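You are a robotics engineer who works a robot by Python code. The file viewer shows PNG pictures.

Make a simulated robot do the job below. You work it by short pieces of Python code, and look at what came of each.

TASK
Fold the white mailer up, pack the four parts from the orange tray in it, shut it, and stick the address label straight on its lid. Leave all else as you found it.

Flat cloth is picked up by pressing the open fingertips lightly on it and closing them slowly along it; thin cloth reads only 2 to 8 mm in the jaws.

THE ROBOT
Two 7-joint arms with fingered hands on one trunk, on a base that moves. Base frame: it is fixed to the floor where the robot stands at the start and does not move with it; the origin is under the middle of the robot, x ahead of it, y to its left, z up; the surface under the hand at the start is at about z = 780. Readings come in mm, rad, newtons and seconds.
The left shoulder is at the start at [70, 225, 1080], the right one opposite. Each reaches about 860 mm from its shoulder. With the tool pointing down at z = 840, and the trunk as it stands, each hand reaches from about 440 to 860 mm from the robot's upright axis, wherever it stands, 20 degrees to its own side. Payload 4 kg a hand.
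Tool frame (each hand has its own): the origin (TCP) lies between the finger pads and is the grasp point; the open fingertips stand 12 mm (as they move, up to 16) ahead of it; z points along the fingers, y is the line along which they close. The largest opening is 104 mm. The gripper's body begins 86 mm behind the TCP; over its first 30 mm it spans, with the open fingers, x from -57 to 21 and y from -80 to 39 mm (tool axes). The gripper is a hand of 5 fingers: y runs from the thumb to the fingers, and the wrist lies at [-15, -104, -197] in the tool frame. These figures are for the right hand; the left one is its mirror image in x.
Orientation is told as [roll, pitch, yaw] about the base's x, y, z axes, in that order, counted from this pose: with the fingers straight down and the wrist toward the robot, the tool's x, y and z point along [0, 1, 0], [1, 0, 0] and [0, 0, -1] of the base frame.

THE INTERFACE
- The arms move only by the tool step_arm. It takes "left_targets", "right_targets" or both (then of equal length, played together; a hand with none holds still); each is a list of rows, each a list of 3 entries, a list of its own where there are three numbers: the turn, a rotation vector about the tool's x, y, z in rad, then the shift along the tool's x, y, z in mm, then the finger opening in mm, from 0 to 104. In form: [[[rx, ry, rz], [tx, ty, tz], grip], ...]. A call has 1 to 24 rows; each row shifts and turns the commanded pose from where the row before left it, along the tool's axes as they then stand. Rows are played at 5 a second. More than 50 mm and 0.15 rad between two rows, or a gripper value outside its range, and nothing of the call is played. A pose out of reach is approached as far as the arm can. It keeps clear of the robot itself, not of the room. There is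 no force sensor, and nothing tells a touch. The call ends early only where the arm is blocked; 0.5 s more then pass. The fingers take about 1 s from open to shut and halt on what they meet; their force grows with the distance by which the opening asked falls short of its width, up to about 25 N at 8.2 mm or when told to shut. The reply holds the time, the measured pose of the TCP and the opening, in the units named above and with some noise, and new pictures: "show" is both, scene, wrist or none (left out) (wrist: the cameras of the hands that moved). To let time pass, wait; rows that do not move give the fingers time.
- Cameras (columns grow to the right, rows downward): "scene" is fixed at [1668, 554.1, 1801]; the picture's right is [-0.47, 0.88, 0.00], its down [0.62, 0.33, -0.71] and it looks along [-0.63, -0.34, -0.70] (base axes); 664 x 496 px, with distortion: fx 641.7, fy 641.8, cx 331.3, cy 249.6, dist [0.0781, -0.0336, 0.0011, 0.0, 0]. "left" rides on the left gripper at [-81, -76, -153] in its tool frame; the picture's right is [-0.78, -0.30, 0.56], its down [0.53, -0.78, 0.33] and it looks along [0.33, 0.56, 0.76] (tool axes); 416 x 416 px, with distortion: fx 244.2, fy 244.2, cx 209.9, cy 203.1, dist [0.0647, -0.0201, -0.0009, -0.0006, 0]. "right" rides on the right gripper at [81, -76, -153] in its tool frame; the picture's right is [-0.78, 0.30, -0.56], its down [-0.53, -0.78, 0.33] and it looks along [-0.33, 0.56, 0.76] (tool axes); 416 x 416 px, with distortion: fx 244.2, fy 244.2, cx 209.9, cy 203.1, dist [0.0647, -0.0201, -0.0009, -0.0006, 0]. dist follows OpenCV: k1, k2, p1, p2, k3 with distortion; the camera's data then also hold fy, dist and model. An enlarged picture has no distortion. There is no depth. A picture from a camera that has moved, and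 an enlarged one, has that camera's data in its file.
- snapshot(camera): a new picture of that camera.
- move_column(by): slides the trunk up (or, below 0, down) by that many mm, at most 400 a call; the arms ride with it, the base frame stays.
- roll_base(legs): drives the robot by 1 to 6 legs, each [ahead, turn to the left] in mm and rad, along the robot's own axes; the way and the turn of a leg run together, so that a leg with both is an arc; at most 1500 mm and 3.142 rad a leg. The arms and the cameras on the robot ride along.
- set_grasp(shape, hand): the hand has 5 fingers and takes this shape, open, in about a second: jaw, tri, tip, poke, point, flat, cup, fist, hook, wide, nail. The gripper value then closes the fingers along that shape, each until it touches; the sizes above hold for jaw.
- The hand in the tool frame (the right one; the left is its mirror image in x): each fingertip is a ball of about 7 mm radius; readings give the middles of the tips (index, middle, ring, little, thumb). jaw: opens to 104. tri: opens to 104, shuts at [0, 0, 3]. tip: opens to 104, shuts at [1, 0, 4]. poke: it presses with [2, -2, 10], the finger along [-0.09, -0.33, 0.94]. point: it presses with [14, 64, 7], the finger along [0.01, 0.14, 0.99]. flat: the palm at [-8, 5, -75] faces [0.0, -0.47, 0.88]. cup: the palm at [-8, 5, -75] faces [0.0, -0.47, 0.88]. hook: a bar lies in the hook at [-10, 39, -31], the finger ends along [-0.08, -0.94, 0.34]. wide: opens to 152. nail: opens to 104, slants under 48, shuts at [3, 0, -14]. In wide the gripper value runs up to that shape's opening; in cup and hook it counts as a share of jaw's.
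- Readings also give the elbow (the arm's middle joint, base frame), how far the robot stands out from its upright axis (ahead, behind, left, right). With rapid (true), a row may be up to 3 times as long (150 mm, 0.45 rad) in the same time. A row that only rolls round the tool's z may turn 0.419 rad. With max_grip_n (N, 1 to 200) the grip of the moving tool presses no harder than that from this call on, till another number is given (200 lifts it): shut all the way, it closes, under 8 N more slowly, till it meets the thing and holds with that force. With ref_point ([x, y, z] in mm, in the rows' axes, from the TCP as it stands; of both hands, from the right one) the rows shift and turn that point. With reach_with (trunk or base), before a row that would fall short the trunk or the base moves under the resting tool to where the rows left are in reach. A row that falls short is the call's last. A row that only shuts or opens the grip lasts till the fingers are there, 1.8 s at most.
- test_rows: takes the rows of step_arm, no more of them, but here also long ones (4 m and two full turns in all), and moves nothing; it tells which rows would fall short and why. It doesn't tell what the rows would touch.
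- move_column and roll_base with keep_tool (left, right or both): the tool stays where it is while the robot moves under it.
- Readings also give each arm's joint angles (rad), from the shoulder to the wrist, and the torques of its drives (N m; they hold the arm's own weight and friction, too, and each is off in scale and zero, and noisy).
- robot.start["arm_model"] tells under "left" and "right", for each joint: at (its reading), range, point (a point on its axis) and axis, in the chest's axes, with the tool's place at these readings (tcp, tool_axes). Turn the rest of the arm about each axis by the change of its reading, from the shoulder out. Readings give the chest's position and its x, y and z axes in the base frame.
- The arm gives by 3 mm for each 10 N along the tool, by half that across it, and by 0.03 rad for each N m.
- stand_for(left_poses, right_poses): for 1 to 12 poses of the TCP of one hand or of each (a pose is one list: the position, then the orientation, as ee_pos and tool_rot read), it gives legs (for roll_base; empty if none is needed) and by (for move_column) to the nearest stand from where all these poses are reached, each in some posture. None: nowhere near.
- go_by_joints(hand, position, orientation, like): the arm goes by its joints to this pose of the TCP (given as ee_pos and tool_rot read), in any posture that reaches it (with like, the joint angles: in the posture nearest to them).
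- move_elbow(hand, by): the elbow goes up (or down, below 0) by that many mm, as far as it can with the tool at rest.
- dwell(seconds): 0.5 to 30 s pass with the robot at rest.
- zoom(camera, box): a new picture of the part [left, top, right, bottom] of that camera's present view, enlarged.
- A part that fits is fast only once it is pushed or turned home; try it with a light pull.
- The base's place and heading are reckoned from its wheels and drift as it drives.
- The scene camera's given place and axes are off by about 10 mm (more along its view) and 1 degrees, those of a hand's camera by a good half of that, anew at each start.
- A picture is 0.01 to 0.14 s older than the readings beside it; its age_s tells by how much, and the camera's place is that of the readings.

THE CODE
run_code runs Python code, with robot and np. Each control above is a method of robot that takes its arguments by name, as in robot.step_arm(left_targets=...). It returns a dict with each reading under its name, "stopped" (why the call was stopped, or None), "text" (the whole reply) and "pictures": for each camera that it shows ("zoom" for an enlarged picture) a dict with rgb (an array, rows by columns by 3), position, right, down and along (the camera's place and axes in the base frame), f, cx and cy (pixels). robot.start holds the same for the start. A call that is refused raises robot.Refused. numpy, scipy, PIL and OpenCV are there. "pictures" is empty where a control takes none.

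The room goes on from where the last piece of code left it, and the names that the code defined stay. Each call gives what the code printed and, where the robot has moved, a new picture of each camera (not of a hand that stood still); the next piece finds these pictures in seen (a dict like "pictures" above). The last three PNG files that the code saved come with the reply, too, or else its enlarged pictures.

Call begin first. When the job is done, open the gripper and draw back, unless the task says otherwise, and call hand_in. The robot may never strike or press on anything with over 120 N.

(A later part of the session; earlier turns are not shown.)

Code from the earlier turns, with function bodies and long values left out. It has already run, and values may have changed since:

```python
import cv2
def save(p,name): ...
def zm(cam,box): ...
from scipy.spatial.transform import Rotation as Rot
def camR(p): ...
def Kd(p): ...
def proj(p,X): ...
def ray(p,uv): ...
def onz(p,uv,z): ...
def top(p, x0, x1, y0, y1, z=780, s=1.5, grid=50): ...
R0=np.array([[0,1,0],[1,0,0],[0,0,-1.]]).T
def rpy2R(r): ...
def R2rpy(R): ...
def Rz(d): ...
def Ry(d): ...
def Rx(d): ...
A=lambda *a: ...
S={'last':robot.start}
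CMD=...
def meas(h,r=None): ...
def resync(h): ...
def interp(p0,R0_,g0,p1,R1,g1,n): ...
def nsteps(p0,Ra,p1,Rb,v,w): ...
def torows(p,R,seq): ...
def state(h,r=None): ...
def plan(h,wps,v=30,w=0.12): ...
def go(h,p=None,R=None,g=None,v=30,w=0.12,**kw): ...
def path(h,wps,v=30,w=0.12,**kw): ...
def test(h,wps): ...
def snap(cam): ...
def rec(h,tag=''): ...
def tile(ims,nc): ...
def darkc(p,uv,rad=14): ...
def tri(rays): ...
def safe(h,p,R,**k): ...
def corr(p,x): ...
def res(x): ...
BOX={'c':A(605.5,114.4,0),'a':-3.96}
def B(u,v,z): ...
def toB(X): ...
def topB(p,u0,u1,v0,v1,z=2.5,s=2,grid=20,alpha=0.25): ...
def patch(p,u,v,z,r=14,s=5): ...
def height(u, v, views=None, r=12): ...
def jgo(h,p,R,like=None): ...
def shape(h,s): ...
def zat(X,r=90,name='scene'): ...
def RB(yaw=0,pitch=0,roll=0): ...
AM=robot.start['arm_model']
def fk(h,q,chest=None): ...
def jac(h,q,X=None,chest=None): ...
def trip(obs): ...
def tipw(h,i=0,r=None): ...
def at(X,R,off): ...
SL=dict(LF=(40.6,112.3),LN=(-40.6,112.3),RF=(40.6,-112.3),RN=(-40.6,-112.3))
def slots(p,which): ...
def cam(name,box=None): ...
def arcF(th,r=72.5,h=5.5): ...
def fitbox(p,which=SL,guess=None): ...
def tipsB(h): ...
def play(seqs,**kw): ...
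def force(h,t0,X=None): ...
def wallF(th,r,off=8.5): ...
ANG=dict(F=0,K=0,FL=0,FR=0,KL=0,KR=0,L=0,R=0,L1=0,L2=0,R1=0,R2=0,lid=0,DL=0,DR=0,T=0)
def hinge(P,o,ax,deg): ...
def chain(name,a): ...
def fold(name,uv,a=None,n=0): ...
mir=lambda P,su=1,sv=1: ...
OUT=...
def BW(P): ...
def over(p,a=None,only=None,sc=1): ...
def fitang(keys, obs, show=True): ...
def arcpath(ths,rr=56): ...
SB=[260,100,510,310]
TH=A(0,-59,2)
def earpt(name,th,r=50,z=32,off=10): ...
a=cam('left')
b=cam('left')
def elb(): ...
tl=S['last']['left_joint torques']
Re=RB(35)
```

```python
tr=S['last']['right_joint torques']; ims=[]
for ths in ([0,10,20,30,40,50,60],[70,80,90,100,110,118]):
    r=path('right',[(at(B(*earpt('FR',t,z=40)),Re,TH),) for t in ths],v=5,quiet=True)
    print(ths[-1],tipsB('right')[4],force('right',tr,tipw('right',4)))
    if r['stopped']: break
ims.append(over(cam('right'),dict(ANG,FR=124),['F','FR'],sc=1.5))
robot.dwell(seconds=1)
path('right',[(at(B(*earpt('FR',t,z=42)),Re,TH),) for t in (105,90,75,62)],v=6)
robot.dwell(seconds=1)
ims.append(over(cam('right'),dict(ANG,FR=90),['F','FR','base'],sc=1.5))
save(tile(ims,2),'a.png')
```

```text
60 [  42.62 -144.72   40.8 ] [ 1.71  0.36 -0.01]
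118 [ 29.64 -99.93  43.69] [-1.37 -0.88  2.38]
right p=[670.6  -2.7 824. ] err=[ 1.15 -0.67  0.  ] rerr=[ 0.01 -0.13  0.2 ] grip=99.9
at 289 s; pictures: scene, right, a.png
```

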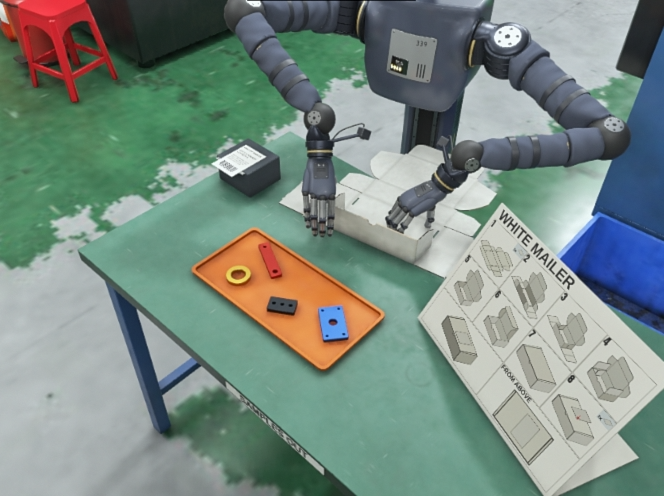

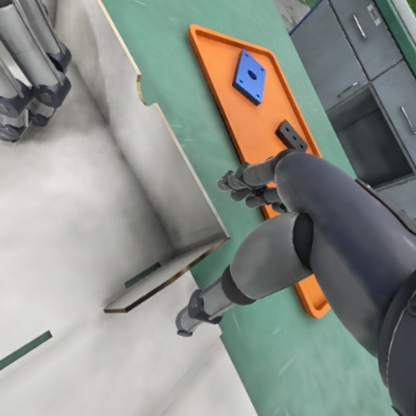

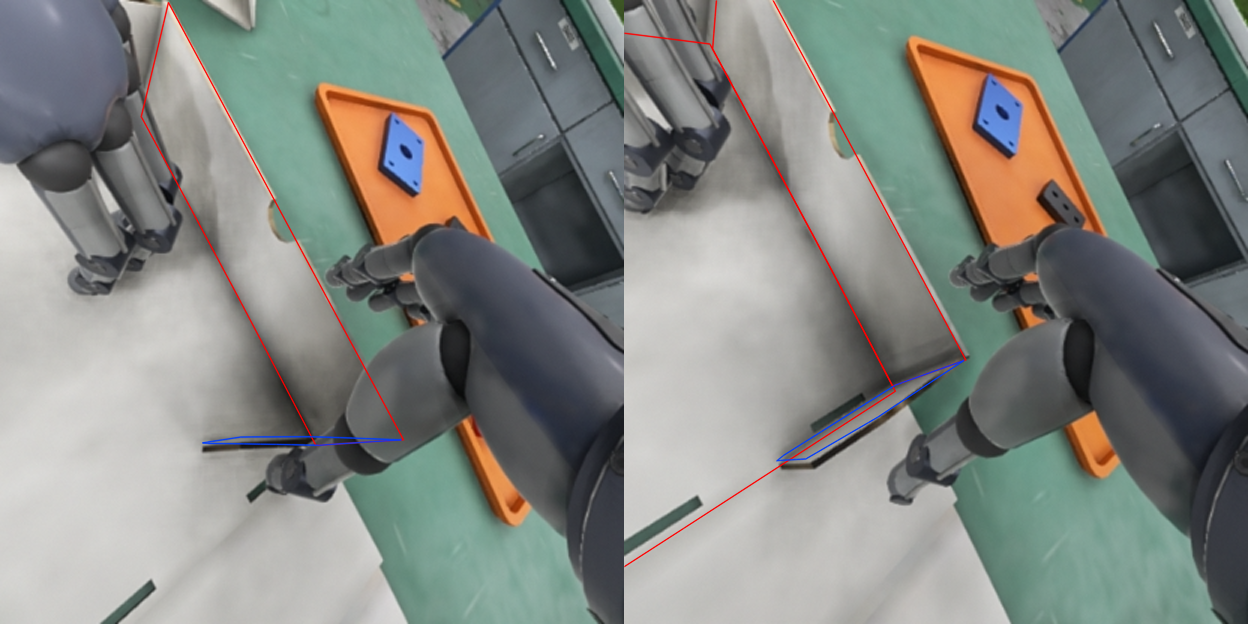

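```python
ANG.update(FR=88)
go('right',CMD['right']['p']+A(0,0,80),v=20)
Rs=Rz(-55)@Rx(34)@R0
print(test('right',[([660,-150,960],Rs)]))
go('right',[660,-150,960],Rs); elb()
def sideview(p,h,x=6,s=2.0,y0=-170,y1=130,z0=-260,z1=30):
    P,R=meas(h); H=int((z1-z0)*s);W=int((y1-y0)*s)
    Zs,Ys=np.meshgrid(z0+np.arange(H)/s,y0+np.arange(W)/s,indexing='ij')
    X=np.stack([np.full_like(Zs,x),Ys,Zs],-1).reshape(-1,3)@R.T+P
    uv=proj(p,X).reshape(H,W,2).astype(np.float32); im=cv2.remap(p['rgb'],uv[...,0],uv[...,1],cv2.INTER_CUBIC).copy(); ov=im.copy()
    for a in range(int(np.ceil(z0/20)*20),z1,20): r=int((a-z0)*s); cv2.line(ov,(0,r),(W,r),(255,255,0),1)
    for a in range(int(np.ceil(y0/20)*20),y1,20): c=int((a-y0)*s); cv2.line(ov,(c,0),(c,H),(255,255,0),1)
    im=cv2.addWeighted(im,.75,ov,.25,0)
    for a in range(int(np.ceil(z0/20)*20),z1,20): cv2.putText(im,str(a),(2,int((a-z0)*s)-1),0,.35,(255,0,0),1)
    for a in range(int(np.ceil(y0/20)*20),y1,20): cv2.putText(im,str(a),(int((a-y0)*s)+1,H-4),0,.35,(255,0,0),1)
    return im
ims=[];TIPS={}
for s,g in (('jaw',104),('jaw',60),('jaw',25),('jaw',0),('flat',104),('wide',152),('hook',104),('point',104),('tip',25)):
    if S['last']['right_shape']!=s: shape('right',s)
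    if s in('jaw','tip'): go('right',g=g,quiet=True)
    S['last']=robot.dwell(seconds=0.7); TIPS[(s,g)]=np.array(S['last']['right_fingertips']); print(s,g,S['last']['right_fingertips'])
    P,R=meas('right'); ims.append(sideview(zat(P+R@A(0,-20,-110),165),'right'))
save(tile(ims[:4],2),'a.png'); save(tile(ims[4:],3),'b.png')
```

```text
right p=[669.3  -2.  904.8] err=[-0.15  0.03  0.8 ] rerr=[ 0.01 -0.13  0.2 ] grip=99.9
every row is in reach
right fingertips at the last pose, as now bent (base frame): [[699.0, -193.0, 962.0], [689.0, -202.0, 951.0], [677.0, -211.0, 945.0], [655.0, -223.0, 953.0], [627.0, -101.0, 959.0]]
right p=[ 659.9 -149.4  960.1] err=[-0.1  0.6  0.1] rerr=[ 0.1  -0.04  0.05] grip=99.9
elbows [329.9, 512.9, 1006.1] [420.3, -419.7, 1197.5] 
 qL [1.1, 1.107, -1.314, 2.11, 1.223, -0.888, 0.141] qR [2.07, 0.7, -1.998, 2.18, 0.991, -1.464, 2.698]
jaw 104 [[6.4, 58.2, 2.8], [-11.2, 58.9, 3.5], [-27.0, 60.2, 1.2], [-42.5, 57.2, -18.8], [0.2, -58.9, 2.6]]
jaw 60 [[6.4, 37.0, 3.7], [-11.5, 37.2, 3.7], [-26.4, 38.4, 1.0], [-43.0, 38.9, -11.9], [-0.2, -37.9, 3.4]]
jaw 25 [[5.4, 18.5, 3.0], [-10.8, 19.6, 4.5], [-27.0, 21.2, 0.1], [-42.0, 22.7, -12.6], [0.6, -19.8, 3.2]]
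jaw 0 [[5.5, 6.0, 4.9], [-10.3, 2.8, 3.2], [-27.0, 4.2, 0.0], [-42.3, 6.6, -12.0], [-1.2, 0.1, 1.1]]
flat 96.2 [[12.5, 93.6, -22.3], [-11.3, 101.7, -14.3], [-32.7, 91.9, -18.5], [-57.0, 70.0, -30.8], [44.3, 54.0, -45.2]]
flat 104 [[11.1, 95.9, -23.3], [-10.7, 106.1, -20.8], [-32.6, 98.5, -24.5], [-54.6, 74.9, -36.6], [41.0, 56.4, -47.5]]
wide 127.4 [[5.5, 83.8, -15.9], [-10.8, 84.0, -14.1], [-27.7, 86.6, -16.9], [-47.2, 76.7, -37.6], [11.5, -71.3, -6.9]]
wide 152 [[6.2, 82.7, -13.7], [-10.6, 82.8, -12.9], [-28.4, 84.1, -18.0], [-45.3, 76.9, -36.6], [1.0, -83.5, -14.7]]
hook 40.0 [[7.3, 37.3, -14.0], [-9.6, 39.2, -7.7], [-28.4, 36.8, -13.7], [-47.0, 24.8, -26.7], [49.3, 49.4, -42.2]]
hook 104 [[8.0, 32.8, -17.2], [-9.5, 36.5, -9.7], [-27.8, 31.1, -15.8], [-45.7, 21.4, -30.0], [48.8, 47.9, -41.7]]
point 0.0 [[13.3, 63.8, -0.2], [-10.4, -8.0, -51.5], [-24.8, -9.5, -58.3], [-37.9, -9.8, -59.6], [18.0, 34.5, -27.6]]
point 104 [[14.0, 61.8, -0.1], [-9.9, -7.0, -56.9], [-25.3, -10.0, -63.4], [-36.9, -10.1, -66.2], [17.7, 30.6, -26.8]]
tip 96.3 [[1.4, 56.2, 3.3], [-8.8, -5.3, -48.4], [-25.1, -8.1, -56.6], [-35.8, -8.4, -63.7], [1.3, -51.1, 4.2]]
tip 25 [[-0.2, 19.5, 4.5], [-8.9, -3.2, -46.9], [-25.5, -6.4, -54.7], [-35.7, -7.5, -62.0], [-0.2, -20.2, 3.0]]
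at 316 s; pictures: scene, right, a.png, b.png
```

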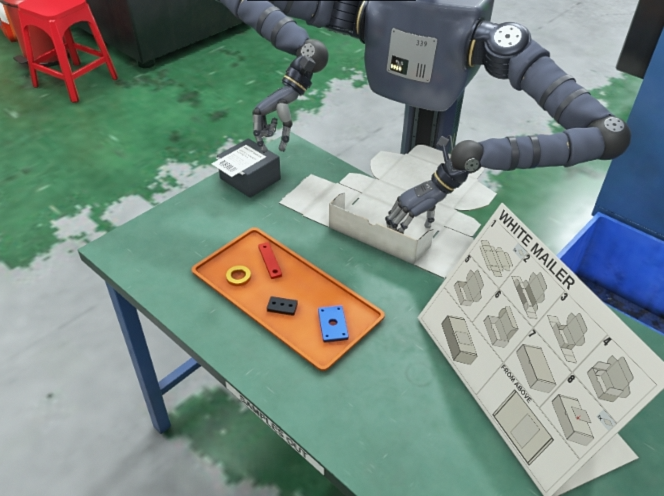

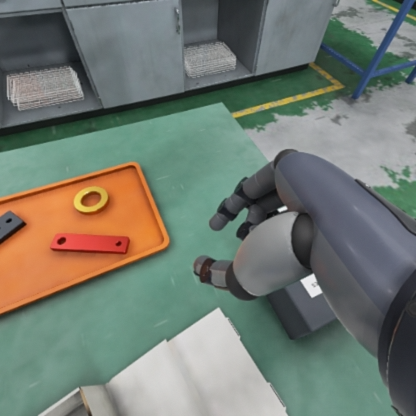

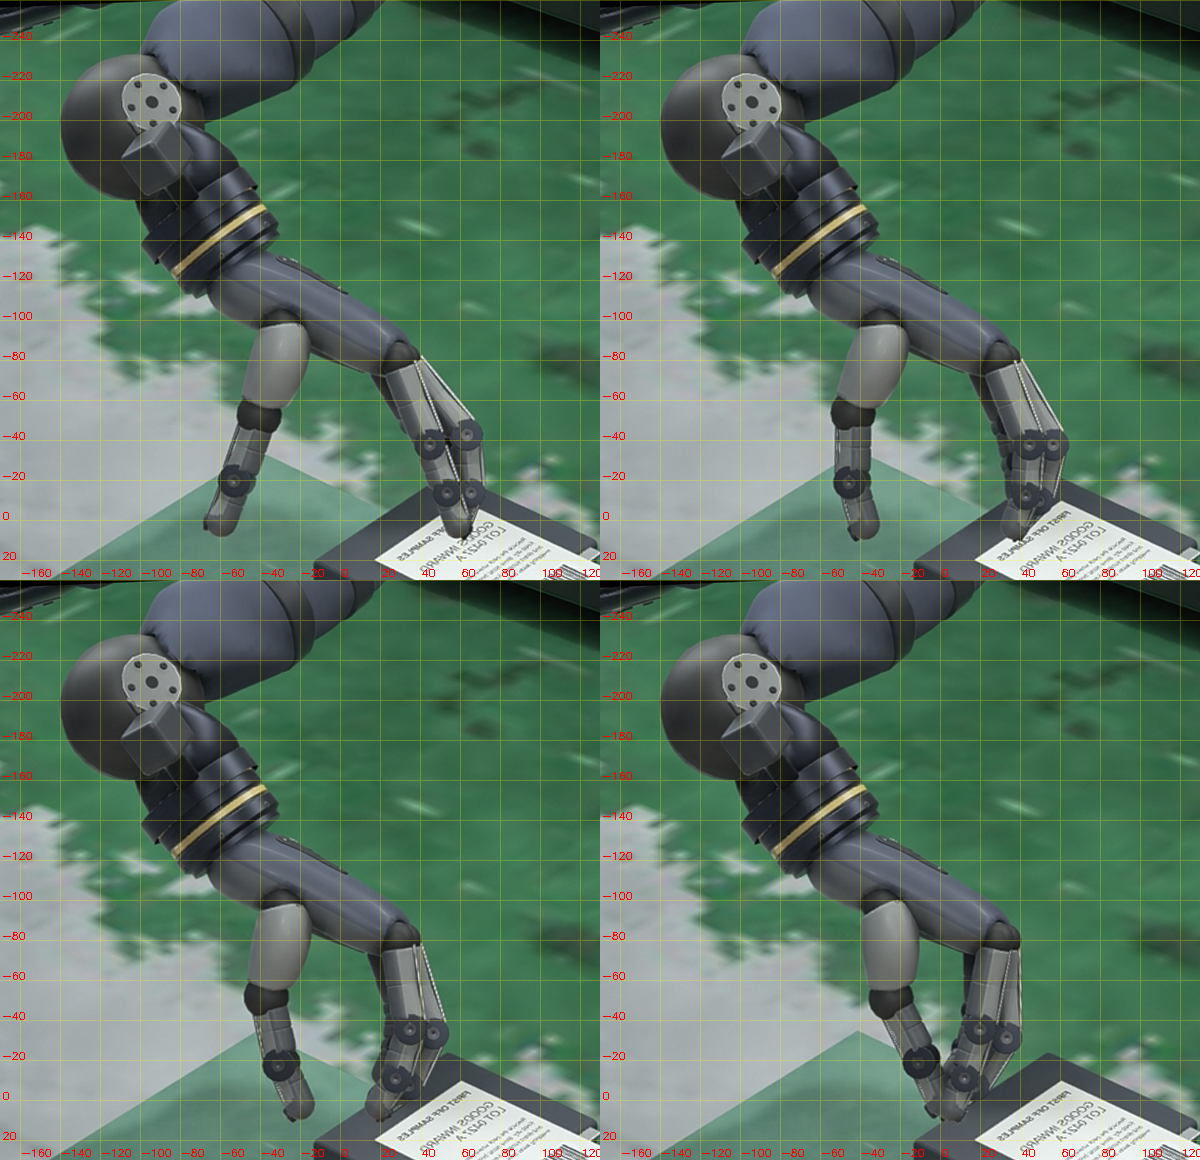

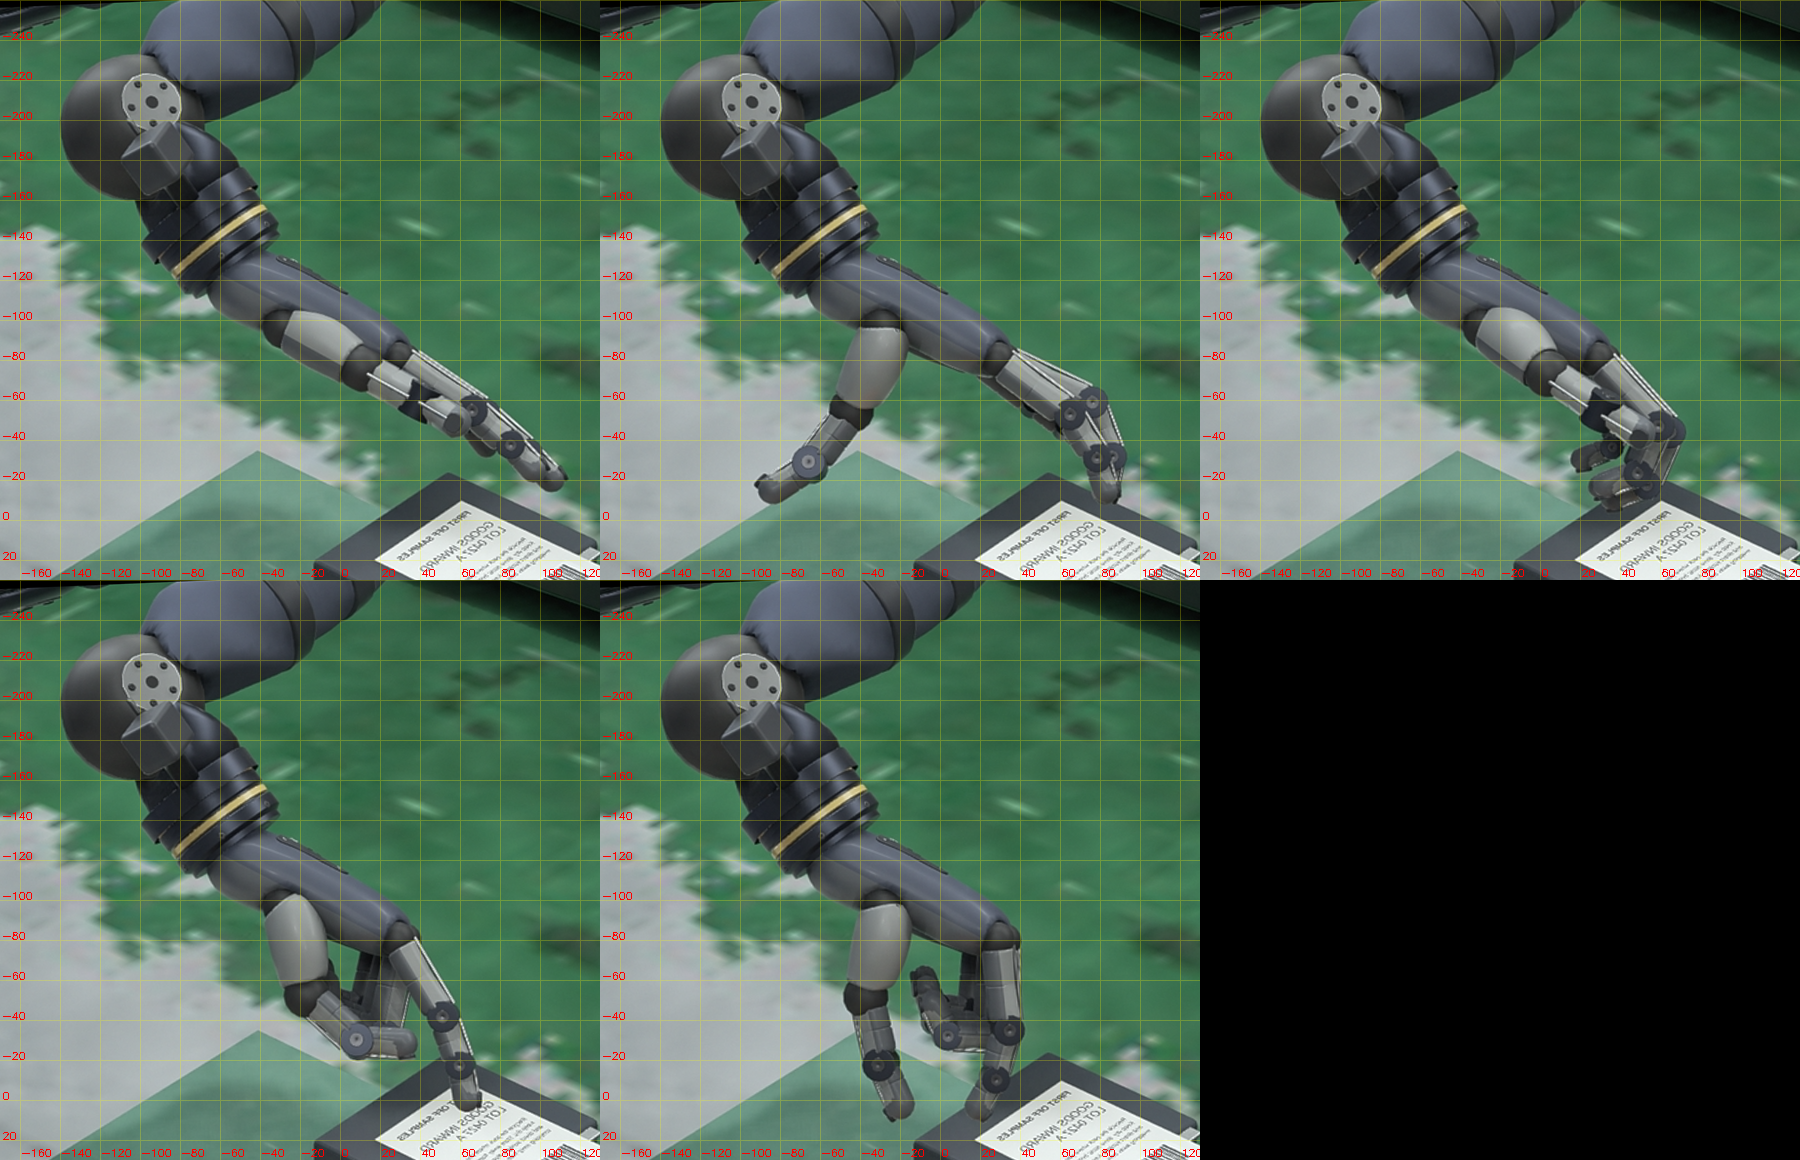

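```python
MCP=np.array([[9,30,-82],[-10,32,-84],[-28,27,-85],[-44,18,-87.]])
JAW={104:dict(pip=[(44,-38),(63,-43),(52,-40),(42,-56)],dip=[(53,-14),(65,-14),(59,-16),(52,-36)],th=[(-40,-52),(-53,-19),(-59,2.5)],tip=[(58,3),(59,4),(60,1),(57,-19)]),
 60:dict(pip=[(44,-38),(55,-38),(44,-38),(32,-52)],dip=[(42,-12),(48,-11),(42,-14),(37,-30)],th=[(-44,-53),(-46,-19),(-38,3)],tip=[(37,4),(37,4),(38,1),(39,-12)]),
 25:dict(pip=[(34,-35),(46,-34),(36,-36),(24,-50)],dip=[(27,-11),(34,-9),(28,-13),(24,-29)],th=[(-37,-51),(-31,-17),(-20,3)],tip=[(19,3),(20,4),(21,0),(23,-12)]),
 0:dict(pip=[(20,-36),(33,-31),(24,-35),(14,-50)],dip=[(12,-11),(18,-8),(13,-13),(10,-29)],th=[(-26,-50),(-13,-19),(-7,3)],tip=[(6,4),(6,4),(6,0),(8,-12)])}
FX=[6,-11,-27,-42.5]
def skel(shape,g):
    def lerp(key):
        ks=[0,25,60,104]; arr=np.array([JAW[k][key] for k in ks],float)
        return np.array([[np.interp(g,ks,arr[:,i,j]) for j in range(2)] for i in range(arr.shape[1])])
    F=[];T=None
    curl=lambda i:[MCP[i],A(FX[i]+2,26-5*(i-1),-33-8*(i-1)),A(FX[i]+2,4-3*(i-1),-32-8*(i-1)),A(FX[i]+2,-6,-55)]
    if shape in('jaw','tip','tri'):
        pp,dd,tt,th=lerp('pip'),lerp('dip'),lerp('tip'),lerp('th')
        F=[[MCP[i],np.r_[FX[i],pp[i]],np.r_[FX[i],dd[i]],np.r_[FX[i],tt[i]]] for i in range(4)]
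        if shape=='tip':
            for i in (1,2,3): F[i]=curl(i)
            F[0][3][0]=1; F[0][2][0]=3
        if shape=='tri':
            for i in (2,3): F[i]=curl(i)
        T=[A(12,-28,-95),np.r_[8,th[0]],np.r_[3,th[1]],np.r_[0,th[2]]]
    if shape=='wide':
        F=[[MCP[0],A(6,64,-52),A(6,78,-31),A(6,83,-14)],[MCP[1],A(-11,76,-59),A(-11,87,-32),A(-11,83,-13)],[MCP[2],A(-28,68,-57),A(-28,81,-35),A(-28,84,-18)],[MCP[3],A(-45,52,-68),A(-45,68,-53),A(-45,77,-37)]]
        T=[A(12,-28,-95),A(8,-44,-54),A(3,-66,-30),A(1,-83.5,-15)]
    if shape in('flat','hook'):
        T=[A(14,-30,-96),A(30,8,-73),A(38,36,-57),A(42,56,-47) if shape=='flat' else A(49,48,-42)]
    if shape=='flat':
        tp=[A(11,96,-23),A(-11,106,-21),A(-33,98,-24),A(-55,75,-37)]; F=[[MCP[i],MCP[i]+.54*(tp[i]-MCP[i])+A(0,2,-3),MCP[i]+.8*(tp[i]-MCP[i])+A(0,1,-2),tp[i]] for i in range(4)]
    if shape=='hook':
        F=[[MCP[0],A(8,59,-48),A(8,49,-24),A(8,33,-17)],[MCP[1],A(-10,64,-44),A(-10,53,-16),A(-10,36.5,-10)],[MCP[2],A(-28,59,-49),A(-28,48,-22),A(-28,31,-16)],[MCP[3],A(-46,45,-57),A(-46,37,-36),A(-46,21,-30)]]
    if shape=='point':
        F=[[MCP[0],A(12,51,-42),A(13,60,-17),A(14,63,0)]]+[curl(i) for i in (1,2,3)]; T=[A(12,-28,-95),A(16,-17,-51),A(17,8,-30),A(18,32,-28)]
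    if shape=='poke':
        F=[[MCP[0],A(6,21,-36),A(4,11,-12),A(2,4,4)]]+[curl(i) for i in (1,2,3)]; T=[A(12,-28,-95),A(14,-42,-53),A(12,-20,-28),A(10,1,-39)]
    return F,T
def cap(a,b,r0,r1,name,step=6):
    n=max(2,int(np.linalg.norm(b-a)/step)+1); return [(a+(b-a)*t,r0+(r1-r0)*t,name) for t in np.linspace(0,1,n)]
_HC={}
def handmodel(h,shape,g):
    key=(h,shape,round(g))
    if key in _HC: return _HC[key]
    F,T=skel(shape,g); o=[]
    for i,f in enumerate(F):
        n=['idx','mid','ring','lit'][i]; o+=cap(f[0],f[1],9.5,8.5,n+'1')+cap(f[1],f[2],8.5,8,n+'2')+cap(f[2],f[3],8,7,n+'3',4)
        o+=cap(A(-15+(f[0][0]+17)*.6,-52,-117),f[0]+A(0,-6,-3),16,11,'palm',10)
    o+=cap(T[0],T[1],15,12,'th1')+cap(T[1],T[2],10,9,'th2')+cap(T[2],T[3],9,8,'th3',4)
    o+=cap(A(-15,-62,-141),A(-15,-72,-154),33,33,'ring')+[(A(-15,-104,-197),39,'wrist')]+[(A(88,-88,-169),21,'cam')]+cap(A(15,-66,-150),A(88,-88,-169),7,7,'stalk',15)
    P=np.array([t[0] for t in o]); 
    if h=='left': P[:,0]*=-1
    _HC[key]=(P,np.array([t[1] for t in o]),[t[2] for t in o]); return _HC[key]
def ik(h,p,R,q0,chest=None,it=40):
    q=np.array(q0,float); rg=np.array(AM[h]['range'])
    for _ in range(it):
        p1,R1,_,_=fk(h,q,chest); e=np.r_[(p-p1)/300,Rot.from_matrix(R@R1.T).as_rotvec()]
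        if np.linalg.norm(e)<1e-3: break
        J=jac(h,q,None,chest); J[:3]/=300
        free=np.ones(7)
        for k in range(3):
            Jf=J*free; dq=Jf.T@np.linalg.solve(Jf@Jf.T+1e-3*np.eye(6),e); bad=((q+dq>rg[:,1])&(dq>0))|((q+dq<rg[:,0])&(dq<0))
            if not bad.any(): break
            free[bad]=0
        q=np.clip(q+dq/max(1,np.abs(dq).max()/0.3),rg[:,0],rg[:,1])
    return q,np.linalg.norm(e)
def body(h,p,R,shape,g,q=None):
    P,r,n=handmodel(h,shape,g); W=P@R.T+p; n=list(n)
    if q is not None:
        _,_,pts,_=fk(h,q); o=cap(pts[3],pts[5],50,36,'forearm',25)+cap(pts[1],pts[3],50,55,'upperarm',30)
        W=np.vstack([W,[t[0] for t in o]]); r=np.r_[r,[t[1] for t in o]]; n+=[t[2] for t in o]
    return W,r,n
def polydist(W,P):
    n=np.cross(P[1]-P[0],P[-1]-P[0]); n/=np.linalg.norm(n); d=(W-P[0])@n; Q=W-np.outer(d,n)
    inside=np.ones(len(W),bool); ed=np.full(len(W),1e9); c=P.mean(0)
    for i in range(len(P)):
        a,b=P[i],P[(i+1)%len(P)]; t=np.clip((W-a)@(b-a)/((b-a)@(b-a)),0,1); ed=np.minimum(ed,np.linalg.norm(W-a-np.outer(t,b-a),axis=1))
        m=np.cross(n,b-a); inside&=((Q-a)@m)*((c-a)@m)>=0
    return np.where(inside,np.abs(d),ed)
B0=lambda u,v,z: A(606.7,115.6,780)+Rz(-3.96)@A(u,v,z)
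ENV={'table':np.array([B0(-225,-435,0),B0(460,-555,0)*0+B0(440,-552,0),B0(690,900,0),B0(20,1000,0)]),
 'card':np.array([B0(203,200,0),B0(103,291,275),B0(103+223,291+340,275),B0(426,540,0)]),
 'cardback':np.array([B0(45,307,0),B0(103,291,275),B0(326,631,275),B0(268,647,0)]),
 'cardside':np.array([B0(45,307,0),B0(103,291,275),B0(203,200,0)]),
 'block':np.array([B0(-28,-325,72),B0(77,-343,72),B0(57,-455,72),B0(-48,-437,72)]),
 'tray':np.array([B0(232,145,16),B0(170,-258,16),B0(365,-292,16),B0(428,112,16)]),
 'cabinet':np.array([A(170,560,600),A(170,1000,600),A(170,1000,1600),A(170,560,1600)])}
def clear(h,p,R,shape,g,a=None,q=None,lim=15,other=None,skip=()):
    W,r,n=body(h,p,R,shape,g,q); out=[]
    polys={k:BW(fold(k,o,a)) for k,o in OUT.items()}; polys.update(ENV)
    for k,P in polys.items():
        if k in skip: continue
        d=polydist(W,P)-r-(1.5 if k in OUT else 0); i=d.argmin()
        if d[i]<(lim if k not in('card','cardback','cardside','cabinet','block') else lim+15): out.append(f'{k}:{n[i]}={d[i]:.0f}')
    if other is not None:
        W2,r2,n2=other; D=np.linalg.norm(W[:,None]-W2[None],axis=2)-r[:,None]-r2[None]; i,j=np.unravel_index(D.argmin(),D.shape)
        if D[i,j]<lim+20: out.append(f'OTHER {n[i]}/{n2[j]}={D[i,j]:.0f}')
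    return ' '.join(out)
def now(h): 
    r=S['last']; return body(h,*meas(h),r[h+'_shape'],min(r[h+'_grip_width'],104),r[h+'_joint angles'])
def drawbody(im,p,bd,col=(0,255,0)):
    W,r,n=bd; uv=proj(p,W); d=(W-p['position'])@p['along']
    for (u,v),rr,dd in zip(uv,r,d):
        if u>-5000: cv2.circle(im,(int(u),int(v)),int(rr*p['f']/dd),col,1)
    return im
sc=cam('scene',[180,0,664,300]); im=np.ascontiguousarray(sc['rgb'].copy())
for h in('left','right'): drawbody(im,sc,now(h))
for k,P in ENV.items():
    cv2.polylines(im,[proj(sc,np.vstack([np.linspace(P[i],P[(i+1)%len(P)],10) for i in range(len(P))])).clip(-3000,3000).astype(np.int32)],False,(255,0,0),1)
save(cv2.resize(im,None,fx=2,fy=2),'a.png')
```

```text
at 316 s; pictures: a.png
```

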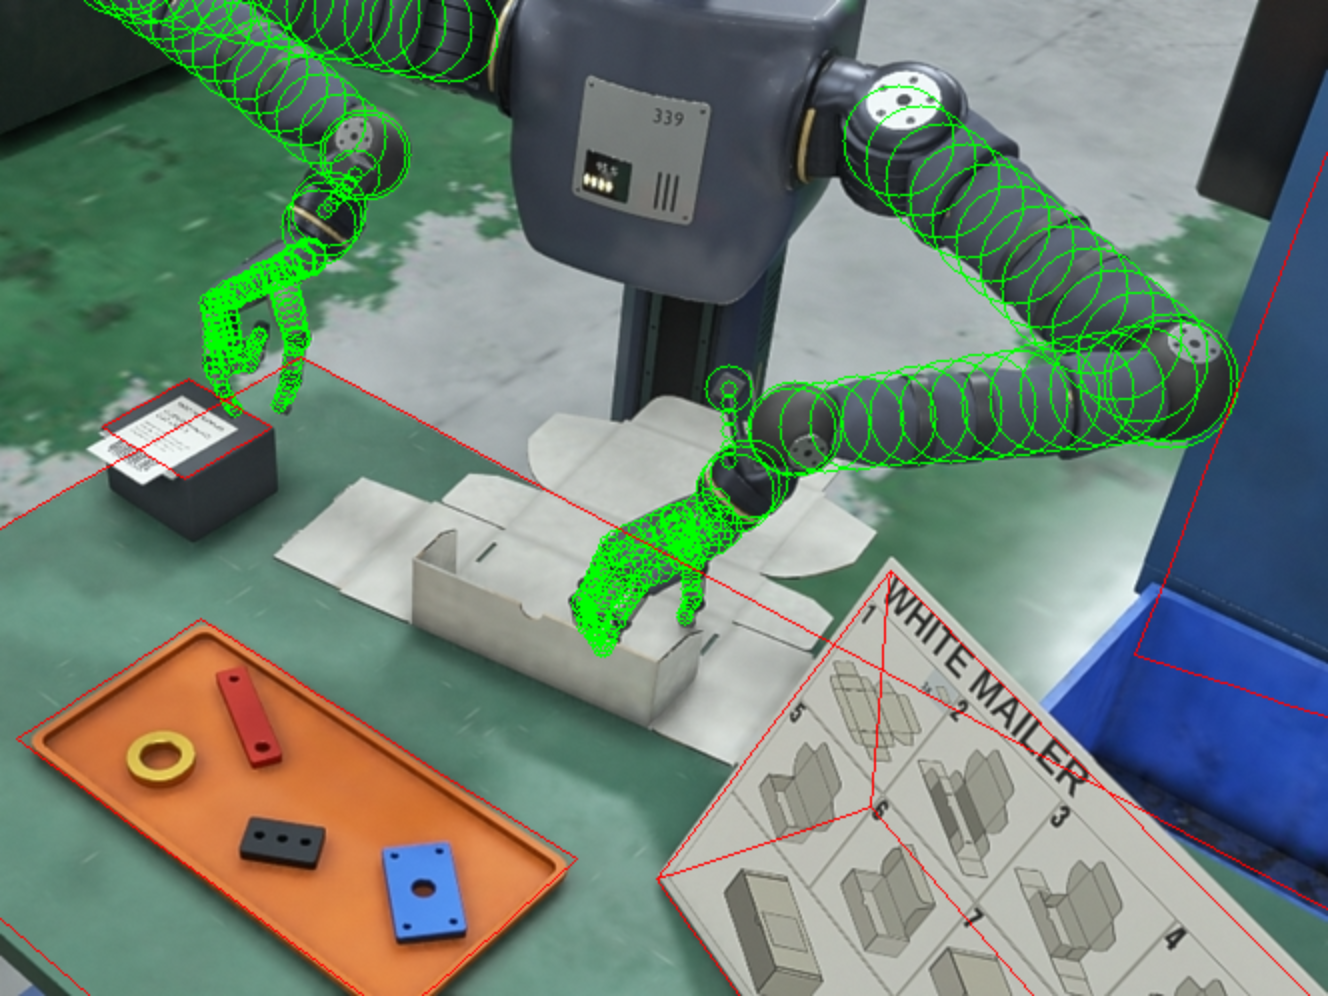

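```python
sc0=cam('scene',[180,0,664,300])
for uv in [(735/2,300/2),(525/2,240/2)]:
    print([onz(sc0,[uv],z)[0] for z in (880,920,950)])
FT=A(-11,106,-21)
def kpose(th,ul=-205,vl=-72,yaw=70,pit=-44,n=-9.5,k=1.0):
    X=BW(fold('lid',[(ul,vl)],dict(ANG,K=th,lid=0),n))[0]
    R=Rz(BOX['a'])@Ry(th*k)@Rz(yaw)@Ry(pit)@R0
    return at(X,R,FT),R
def margin(h,q): rg=np.array(AM[h]['range']); return np.minimum(q-rg[:,0],rg[:,1]-q).min()
def postures(h,poses,chest=None,n=25,seed=0):
    rg=np.array(AM[h]['range']); rs=np.random.RandomState(seed); out=[]
    for _ in range(n):
        q,e=ik(h,*poses[0],rs.uniform(rg[:,0]*.8,rg[:,1]*.8),chest,80)
        if e>5e-3: continue
        qs=[q]; ok=True
        for p,R in poses[1:]:
            q,e=ik(h,p,R,q,chest); qs.append(q); ok&=e<5e-3
        if ok: out.append((min(margin(h,q) for q in qs),qs))
    out.sort(key=lambda t:-t[0]); return out
ch=np.array(S['last']['chest position'])+A(0,0,100)
p0,Rk=kpose(0); f=Rz(BOX['a']+70)@A(1,0,0)
poses=[(p0-f*110-A(0,0,20),Rk),(p0-f*50-A(0,0,20),Rk)]+[kpose(t) for t in range(0,131,10)]
res_=postures('right',poses,ch)
for m,qs in res_[:8]: print(round(m,2),qs[0],fk('right',qs[0],ch)[2][3],qs[-1],fk('right',qs[-1],ch)[2][3])
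for t in (0,20,45,90,128): print(t,clear('right',*kpose(t),'flat',104,dict(ANG,K=t)))
for yaw in (-90,-105,-120):
  for u in (-35,-25,-15):
    print(yaw,u,[clear('left',B(u,50,14),RB(yaw),'jaw',70,dict(ANG,K=t),skip=('base','table','L')) for t in (80,95)])
```

```text
[array([186.51,  98.51, 880.  ]), array([250.26, 118.26, 920.  ]), array([298.07, 133.06, 950.  ])]
[array([ 184.  , -132.57,  880.  ]), array([ 247.85, -102.95,  920.  ]), array([295.75, -80.73, 950.  ])]
0.0 [-0.67 -0.17  0.35  1.71  1.54 -1.49 -2.11] [  -5.68 -175.9   909.48] [ 0.35 -0.16  0.13  1.61  1.35 -2.    1.08] [ 312.55 -176.73  876.61]
0 lid:mid2=-1 DR:mid1=-1
20 lid:mid2=-1 DR:mid1=-1
45 lid:mid2=-1 DR:mid1=-1
90 lid:mid2=-1 DR:mid1=-1
128 lid:mid2=-1 DR:mid1=-1
-90 -35 ['lid:cam=11 DL:cam=-8', 'K:th1=12 lid:th1=4 DL:stalk=-6']
-90 -25 ['lid:cam=8 DL:cam=-18', 'lid:stalk=6 DL:stalk=-1']
-90 -15 ['lid:cam=8 DL:cam=-17', 'lid:stalk=9 DL:stalk=-6']
-105 -35 ['DL:cam=-11', 'K:idx1=8 lid:palm=5 DL:stalk=-5']
-105 -25 ['DL:cam=-2', 'DL:stalk=-8']
-105 -15 ['FL:th2=14 DL:cam=8', 'FL:th2=14 DL:cam=-6']
-120 -35 ['K:idx3=8', 'K:idx1=-0 lid:idx1=-1 DL:cam=-16']
-120 -25 ['', 'K:idx1=10 lid:idx1=9 DL:cam=-19']
-120 -15 ['', 'DL:cam=-9']
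at 316 s; pictures: 425_zoom.png
```

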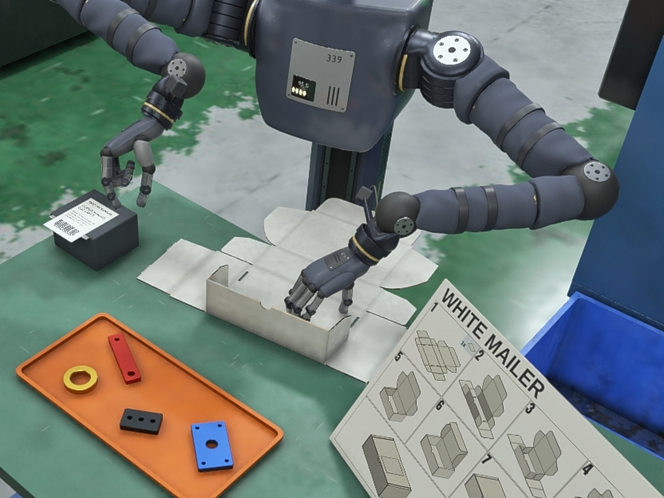

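```python
ch0=np.array(S['last']['chest position'])
def ikopt(h,p,R,q0,chest=None,w=0.3,it=25):
    # IK that also drifts toward the middle of the joint ranges
    rg=np.array(AM[h]['range']); mid=rg.mean(1); half=np.diff(rg,axis=1)[:,0]/2
    q,e=ik(h,p,R,q0,chest)
    for _ in range(it):
        J=jac(h,q,None,chest); J[:3]/=300; nv=np.linalg.svd(J)[2][-1]
        g=((q-mid)/half)**5/half; s=-np.clip(w*(g@nv),-.05,.05)
        if abs(s)<1e-3: break
        q,e=ik(h,p,R,q+s*nv,chest)
    return q,e
def track(h,poses,q0,chest=None,it=8):
    qs=[];q=np.array(q0);E=0
    for p,R in poses:
        q,e=ikopt(h,p,R,q,chest,it=it); qs.append(q); E=max(E,e)
    return np.array(qs),E
for dz in (0,100):
  for dx in (0,-100):
    ch=ch0+A(dx,0,dz)
    for yaw in (55,70):
        poses=[kpose(t,yaw=yaw) for t in range(130,-1,-10)]; p0,Rk=poses[-1]; f=Rz(BOX['a']+yaw)@A(1,0,0)
        poses+=[(p0-f*50-A(0,0,20),Rk),(p0-f*110-A(0,0,20),Rk)]
        for q0 in ([0.8,0.8,-0.5,2,0.5,-1,0.5],[0.5,0.5,0,2,-1,1,0],[0.5,0.5,0,2,-1.5,-1,-1]):
            qs,E=track('right',poses,q0,ch); print(dz,dx,yaw,round(E,3),round(min(margin('right',q) for q in qs),2),qs[0],qs[-1],fk('right',qs[-1],ch)[2][3])
```

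```text
0 0 55 0.237 0.02 [ 0.99  0.56 -0.9   1.6   2.2  -1.37  1.26] [-0.49  0.98 -1.13  2.13  0.94  0.6  -0.89] [  97.24 -490.86  898.18]
0 0 55 0.362 0.0 [ 0.86  0.44 -0.66  1.6  -1.11  1.52 -1.78] [-0.45  1.07 -0.85  2.11 -2.76 -0.38 -3.  ] [ 119.71 -507.91  915.85]
0 0 55 3.765 0.0 [ 0.5   0.49  0.    2.51 -1.5  -0.99 -0.47] [-0.78  0.86 -0.77  2.13  0.53  0.44 -0.55] [  34.07 -466.75  905.56]
0 0 70 0.131 0.01 [ 0.74  0.63 -0.76  1.76  2.2  -1.16  1.17] [-0.87  0.59 -0.19  2.11  2.12 -0.68 -2.09] [ -17.03 -405.94  884.11]
0 0 70 0.252 0.0 [ 0.53  0.31 -0.33  1.76 -1.29  1.51 -1.79] [ 0.16  1.21 -1.38  2.08 -2.74 -0.44 -2.93] [ 207.7  -527.52  943.43]
0 0 70 3.884 0.0 [ 0.5   0.49  0.    2.51 -1.5  -0.99 -0.53] [-0.52  1.05 -0.79  2.11  0.1   0.41  0.09] [ 106.35 -504.87  916.31]
0 -100 55 0.016 0.01 [ 1.16  0.34 -0.91  1.06  2.2  -1.58  1.06] [-0.73  0.57 -0.39  2.12 -0.82  0.3   0.88] [ -91.47 -398.35  854.61]
0 -100 55 0.238 -0.02 [ 1.07  0.26 -0.67  1.06 -1.15  1.69 -2.01] [-0.26  1.   -0.84  2.09 -2.75 -0.24 -2.96] [  45.87 -495.59  888.87]
0 -100 55 3.841 0.0 [ 0.5   0.5   0.    2.39 -1.5  -0.99 -0.56] [-0.65  0.7  -0.53  2.12 -0.23  0.22  0.35] [ -60.18 -431.44  860.53]
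0 -100 70 0.001 0.17 [ 0.93  0.43 -0.76  1.29  2.21 -1.36  1.04] [ 0.32  1.11 -1.48  2.01  0.72  0.45 -0.19] [ 135.62 -513.46  922.23]
0 -100 70 0.001 -0.02 [ 0.79  0.23 -0.38  1.29 -1.27  1.59 -1.99] [ 0.03  1.08 -1.13  2.01 -2.79 -0.38 -3.02] [  96.15 -508.21  905.01]
0 -100 70 3.966 0.0 [ 0.5   0.5   0.    2.37 -1.5  -1.   -0.61] [ 0.5   0.49  0.01  2.51 -1.5  -0.98 -0.61] [ 240.15 -380.09  830.2 ]
100 0 55 0.035 0.02 [ 0.83  0.52 -0.92  1.5   2.11 -1.37  1.06] [-0.88  0.33 -0.3   1.73 -0.69  0.7   0.46] [ -46.69 -327.68  961.23]
100 0 55 0.449 0.02 [ 0.69  0.4  -0.66  1.49 -1.23  1.54 -2.  ] [-0.01  0.9  -1.36  1.6  -2.65 -0.71 -2.95] [ 184.37 -471.52  955.27]
100 0 55 3.977 0.0 [ 0.5   0.5   0.    2.3  -1.5  -1.   -0.66] [-0.85  0.4  -0.38  1.73 -0.54  0.65  0.35] [ -35.53 -348.41  960.43]
100 0 70 0.001 0.16 [ 0.6   0.57 -0.79  1.61  2.16 -1.19  0.93] [-0.03  0.95 -1.41  1.71  0.52  0.67 -0.26] [ 180.54 -482.29  967.84]
100 0 70 0.242 0.02 [ 0.42  0.35 -0.43  1.61 -1.28  1.46 -2.08] [ 0.2   0.96 -1.54  1.64 -2.72 -0.69 -2.99] [ 224.56 -484.58  974.99]
100 0 70 4.056 0.0 [ 0.5   0.5   0.    2.3  -1.5  -1.   -0.53] [ 0.5   0.49 -0.21  2.51 -0.6  -0.98 -0.36] [ 340.76 -376.15  928.16]
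100 -100 55 0.001 0.2 [ 1.03  0.29 -0.92  0.91  2.11 -1.59  0.86] [-0.58  0.48 -0.48  1.72 -0.5   0.49  0.5 ] [ -66.33 -369.72  918.83]
100 -100 55 1.795 0.0 [ 0.64  0.52 -0.14  2.51 -1.29  0.98 -0.01] [-0.06  0.84 -1.13  1.65 -2.71 -0.54 -3.  ] [  77.86 -459.31  942.48]
100 -100 55 3.958 0.0 [ 0.5  0.5  0.   2.3 -1.5 -1.  -0.7] [-0.5   0.6  -0.65  1.72 -0.1   0.45  0.19] [ -36.98 -401.19  923.06]
100 -100 70 0.0 0.4 [ 0.82  0.37 -0.77  1.11  2.16 -1.4   0.81] [-0.45  0.39 -0.22  1.62  2.03 -0.89 -2.06] [ -34.11 -346.33  891.68]
100 -100 70 0.961 0.04 [ 0.28  0.93 -0.58  2.3  -1.81  0.27 -1.1 ] [ 0.37  0.9  -1.56  1.56 -2.68 -0.66 -2.96] [ 162.36 -471.81  970.48]
100 -100 70 4.067 0.0 [ 0.5   0.5   0.    2.34 -1.5  -1.   -0.48] [ 0.53  0.61 -0.27  2.51  1.37 -1.15 -0.03] [ 238.48 -410.52  950.92]
at 316 s; pictures: none, as the robot has not moved
```

```python
path('left',[(B(-25,55,30),),(B(-25,50,40),)],v=10)
go('right',[520,-250,900],RB(45),v=30)
def column(by):
    r=robot.move_column(by=by); S['last']=r
    for h in CMD: CMD[h]['p']=CMD[h]['p']+A(0,0,by); print(state(h))
    print(r['stopped'],r['chest position'])
column(100)
def checkpath(h,wps,shape=None,g=None,a=None,v=25,w=0.15,lim=12,skip=(),other=True):
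    seq=plan(h,wps,v,w); q=np.array(S['last'][h+'_joint angles']); oh='left' if h=='right' else 'right'; ob=now(oh) if other else None; last=None
    for i,(p,R,gg) in enumerate(seq):
        q,e=ikopt(h,p,R,q,it=2); s=clear(h,p,R,shape or S['last'][h+'_shape'],min(gg,104) if g is None else g,a,q,lim,ob,skip)
        if e>5e-3: s+=f' IK{e:.3f}'
        if s and s!=last: print(f'  {i+1}/{len(seq)}',toB(p).round(0),s)
        last=s
    print('  end q',q,'elbow',fk(h,q)[2][3]); print('  ',test(h,[(w_[0],w_[1]) for w_ in seq[::max(1,len(seq)//12)]+seq[-1:]])[:200].split('\n')[0])
wps=[(B(-18,50,130),RB(-118),70),(B(-18,50,30),)]
checkpath('left',wps)
```

```text
left p=[573.7 171.6 820.8] err=[0.03 0.26 0.8 ] rerr=[-0.1   0.29  0.04] grip=69.1
right p=[ 521.3 -248.9  899.8] err=[ 1.3  1.1 -0.2] rerr=[-0.31 -0.26  0.17] grip=23.5
left p=[573.7 172.9 920.6] err=[0.03 1.56 0.6 ] rerr=[-0.05  0.33  0.04] grip=69.1
right p=[ 520.3 -248.4  998.7] err=[ 0.3  1.6 -1.3] rerr=[-0.25 -0.06 -0.  ] grip=23.5
None [113.1, -0.4, 1175.9]
  end q [ 1.08  0.76 -1.35  1.49  1.88 -1.36 -1.55] elbow [ 407.91  437.49 1060.36]
   every row is in reach
at 323 s; pictures: scene, right, left
```

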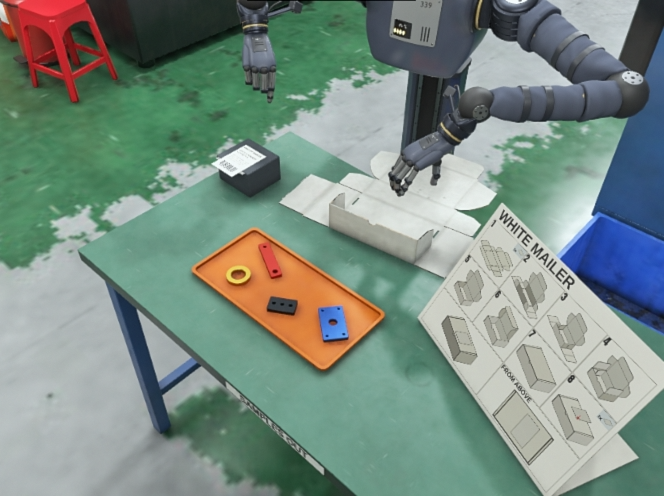

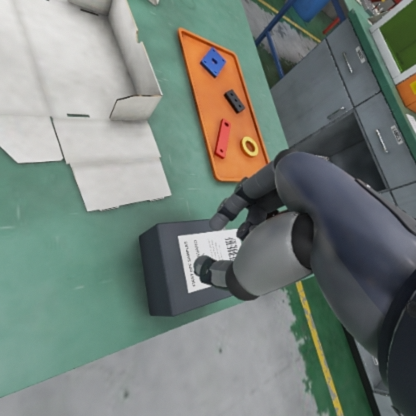

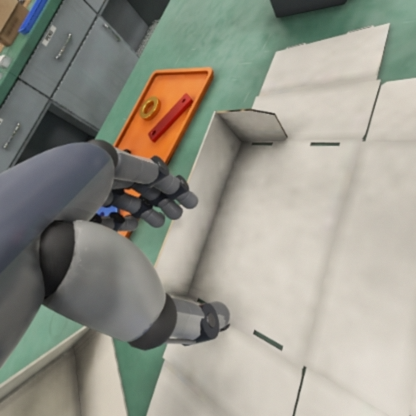

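```python
fitbox(cam('left'),['RF','RN','LN'])
path('left',wps,v=20); tl=S['last']['left_joint torques']
go('left',B(-18,50,5),v=5); print(force('left',tl),S['last']['left_fingertips']); elb()
shape('right','flat')
YK=72
p0,Rk=kpose(0,yaw=YK); f=Rz(BOX['a']+YK)@A(1,0,0)
pre=p0-f*125-A(0,0,18)
print(pre,pre+Rk@FT)
wps=[(pre+A(30,-30,200),Rk),(pre+A(0,0,100),Rk),(pre,Rk),(p0-A(0,0,18),Rk)]
checkpath('right',wps)
```

```text
box {'c': array([596.95, 120.24,   0.  ]), 'a': np.float64(-2.3471353546516807)} moved [2.6  1.09] 2.5993620260654784 resid 9.482289676947481
left p=[582.  170.6 810.4] err=[ 1.36 -0.14  0.4 ] rerr=[-0.04  0.57 -0.24] grip=69.1
left p=[580.2 171.8 794. ] err=[-0.81  0.87  9.  ] rerr=[-0.27  0.11 -0.18] grip=69.0
[-0.18  0.13 15.08] [[-5.8, 41.7, 3.7], [10.5, 41.1, 2.6], [26.7, 43.8, 0.2], [43.0, 43.9, -12.8], [-0.4, -43.7, 2.6]]
elbows [407.1, 433.0, 1051.9] [238.1, -548.3, 1199.4] 
 qL [1.037, 0.737, -1.333, 1.449, 1.861, -1.361, -1.583] qR [2.175, 1.454, -2.129, 2.344, 1.511, -0.922, 0.218]
flat 95.9 [[9.6, 93.3, -21.0], [-11.2, 104.1, -15.7], [-31.9, 88.6, -14.5], [-55.1, 66.6, -27.9], [46.9, 53.6, -46.8]]
[ 313.96 -114.5   665.26] [345.71 -60.51 754.  ]
  4/25 [-134. -334.  166.]  IK0.018
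  5/25 [-152. -324.  153.]  IK0.022
  8/25 [-206. -295.  112.]  IK0.083
  9/25 [-224. -285.   99.]  IK0.165
  10/25 [-242. -275.   85.]  IK0.250
  11/25 [-248. -269.   65.]  IK0.292
  12/25 [-254. -263.   45.]  IK0.338
  13/25 [-261. -258.   25.]  IK0.384
  14/25 [-267. -252.    5.]  IK0.426
  18/25 [-273. -246.  -90.] DR:mid3=11
  end q [ 0.43  0.74 -1.82  1.67  0.95  0.59 -0.47] elbow [ 285.15 -432.36  942.06]
   every row is in reach
at 329 s; pictures: scene, right, left
```

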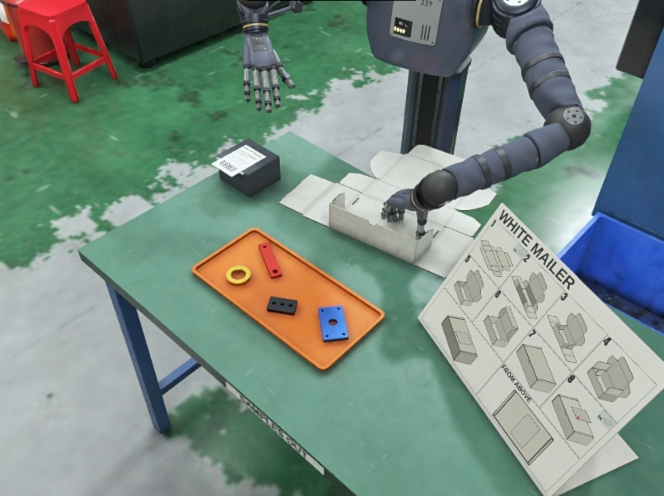

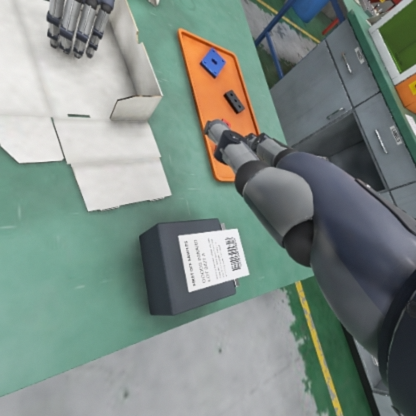

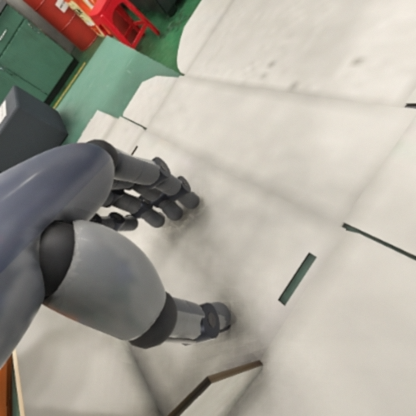

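```python
BOX.update(c=A(594.26,119.37,0),a=-4.946)
_fitbox=fitbox
def fitbox(p,which=SL):
    old=dict(c=BOX['c'].copy(),a=BOX['a']); d=slots(p,which); print({k:v.round(1) for k,v in d.items()})
    _fitbox(p,which); e=max(np.abs(v).max() for v in slots(p,which).values())
    if e>1.5: BOX.update(old); print('REJECTED',e)
def Rb(*seq):
    return None
save(tile([over(cam('scene',SB)),over(cam('left'),sc=1.2),over(cam('right'),sc=1.2)],2),'a.png')
p0,Rk=kpose(0,yaw=YK); f=Rz(BOX['a']+YK)@A(1,0,0); pre=p0-f*125-A(0,0,18)
wps=[(A(420,-230,900),RB(55,-20)),(pre+A(40,-40,120),Rk),(pre+A(0,0,60),Rk),(pre,Rk),(p0-A(0,0,18),Rk)]
checkpath('right',wps)
```

```text
8/25 [-168. -340.   87.]  IK0.043
  9/25 [-180. -329.   71.]  IK0.122
  10/25 [-193. -317.   54.]  IK0.201
  11/25 [-205. -306.   38.]  IK0.282
  end q [ 0.29  0.73 -1.66  1.69  0.91  0.54 -0.51] elbow [ 253.28 -429.76  928.27]
   right hand would fall short: row 3 (row 3: joint 4 at its end (1 is at the shoulder); short by 13.0 mm and 0.035 rad; another posture of the arm reaches the last pose; with reach_with the robot looks
at 329 s; pictures: scene, a.png
```

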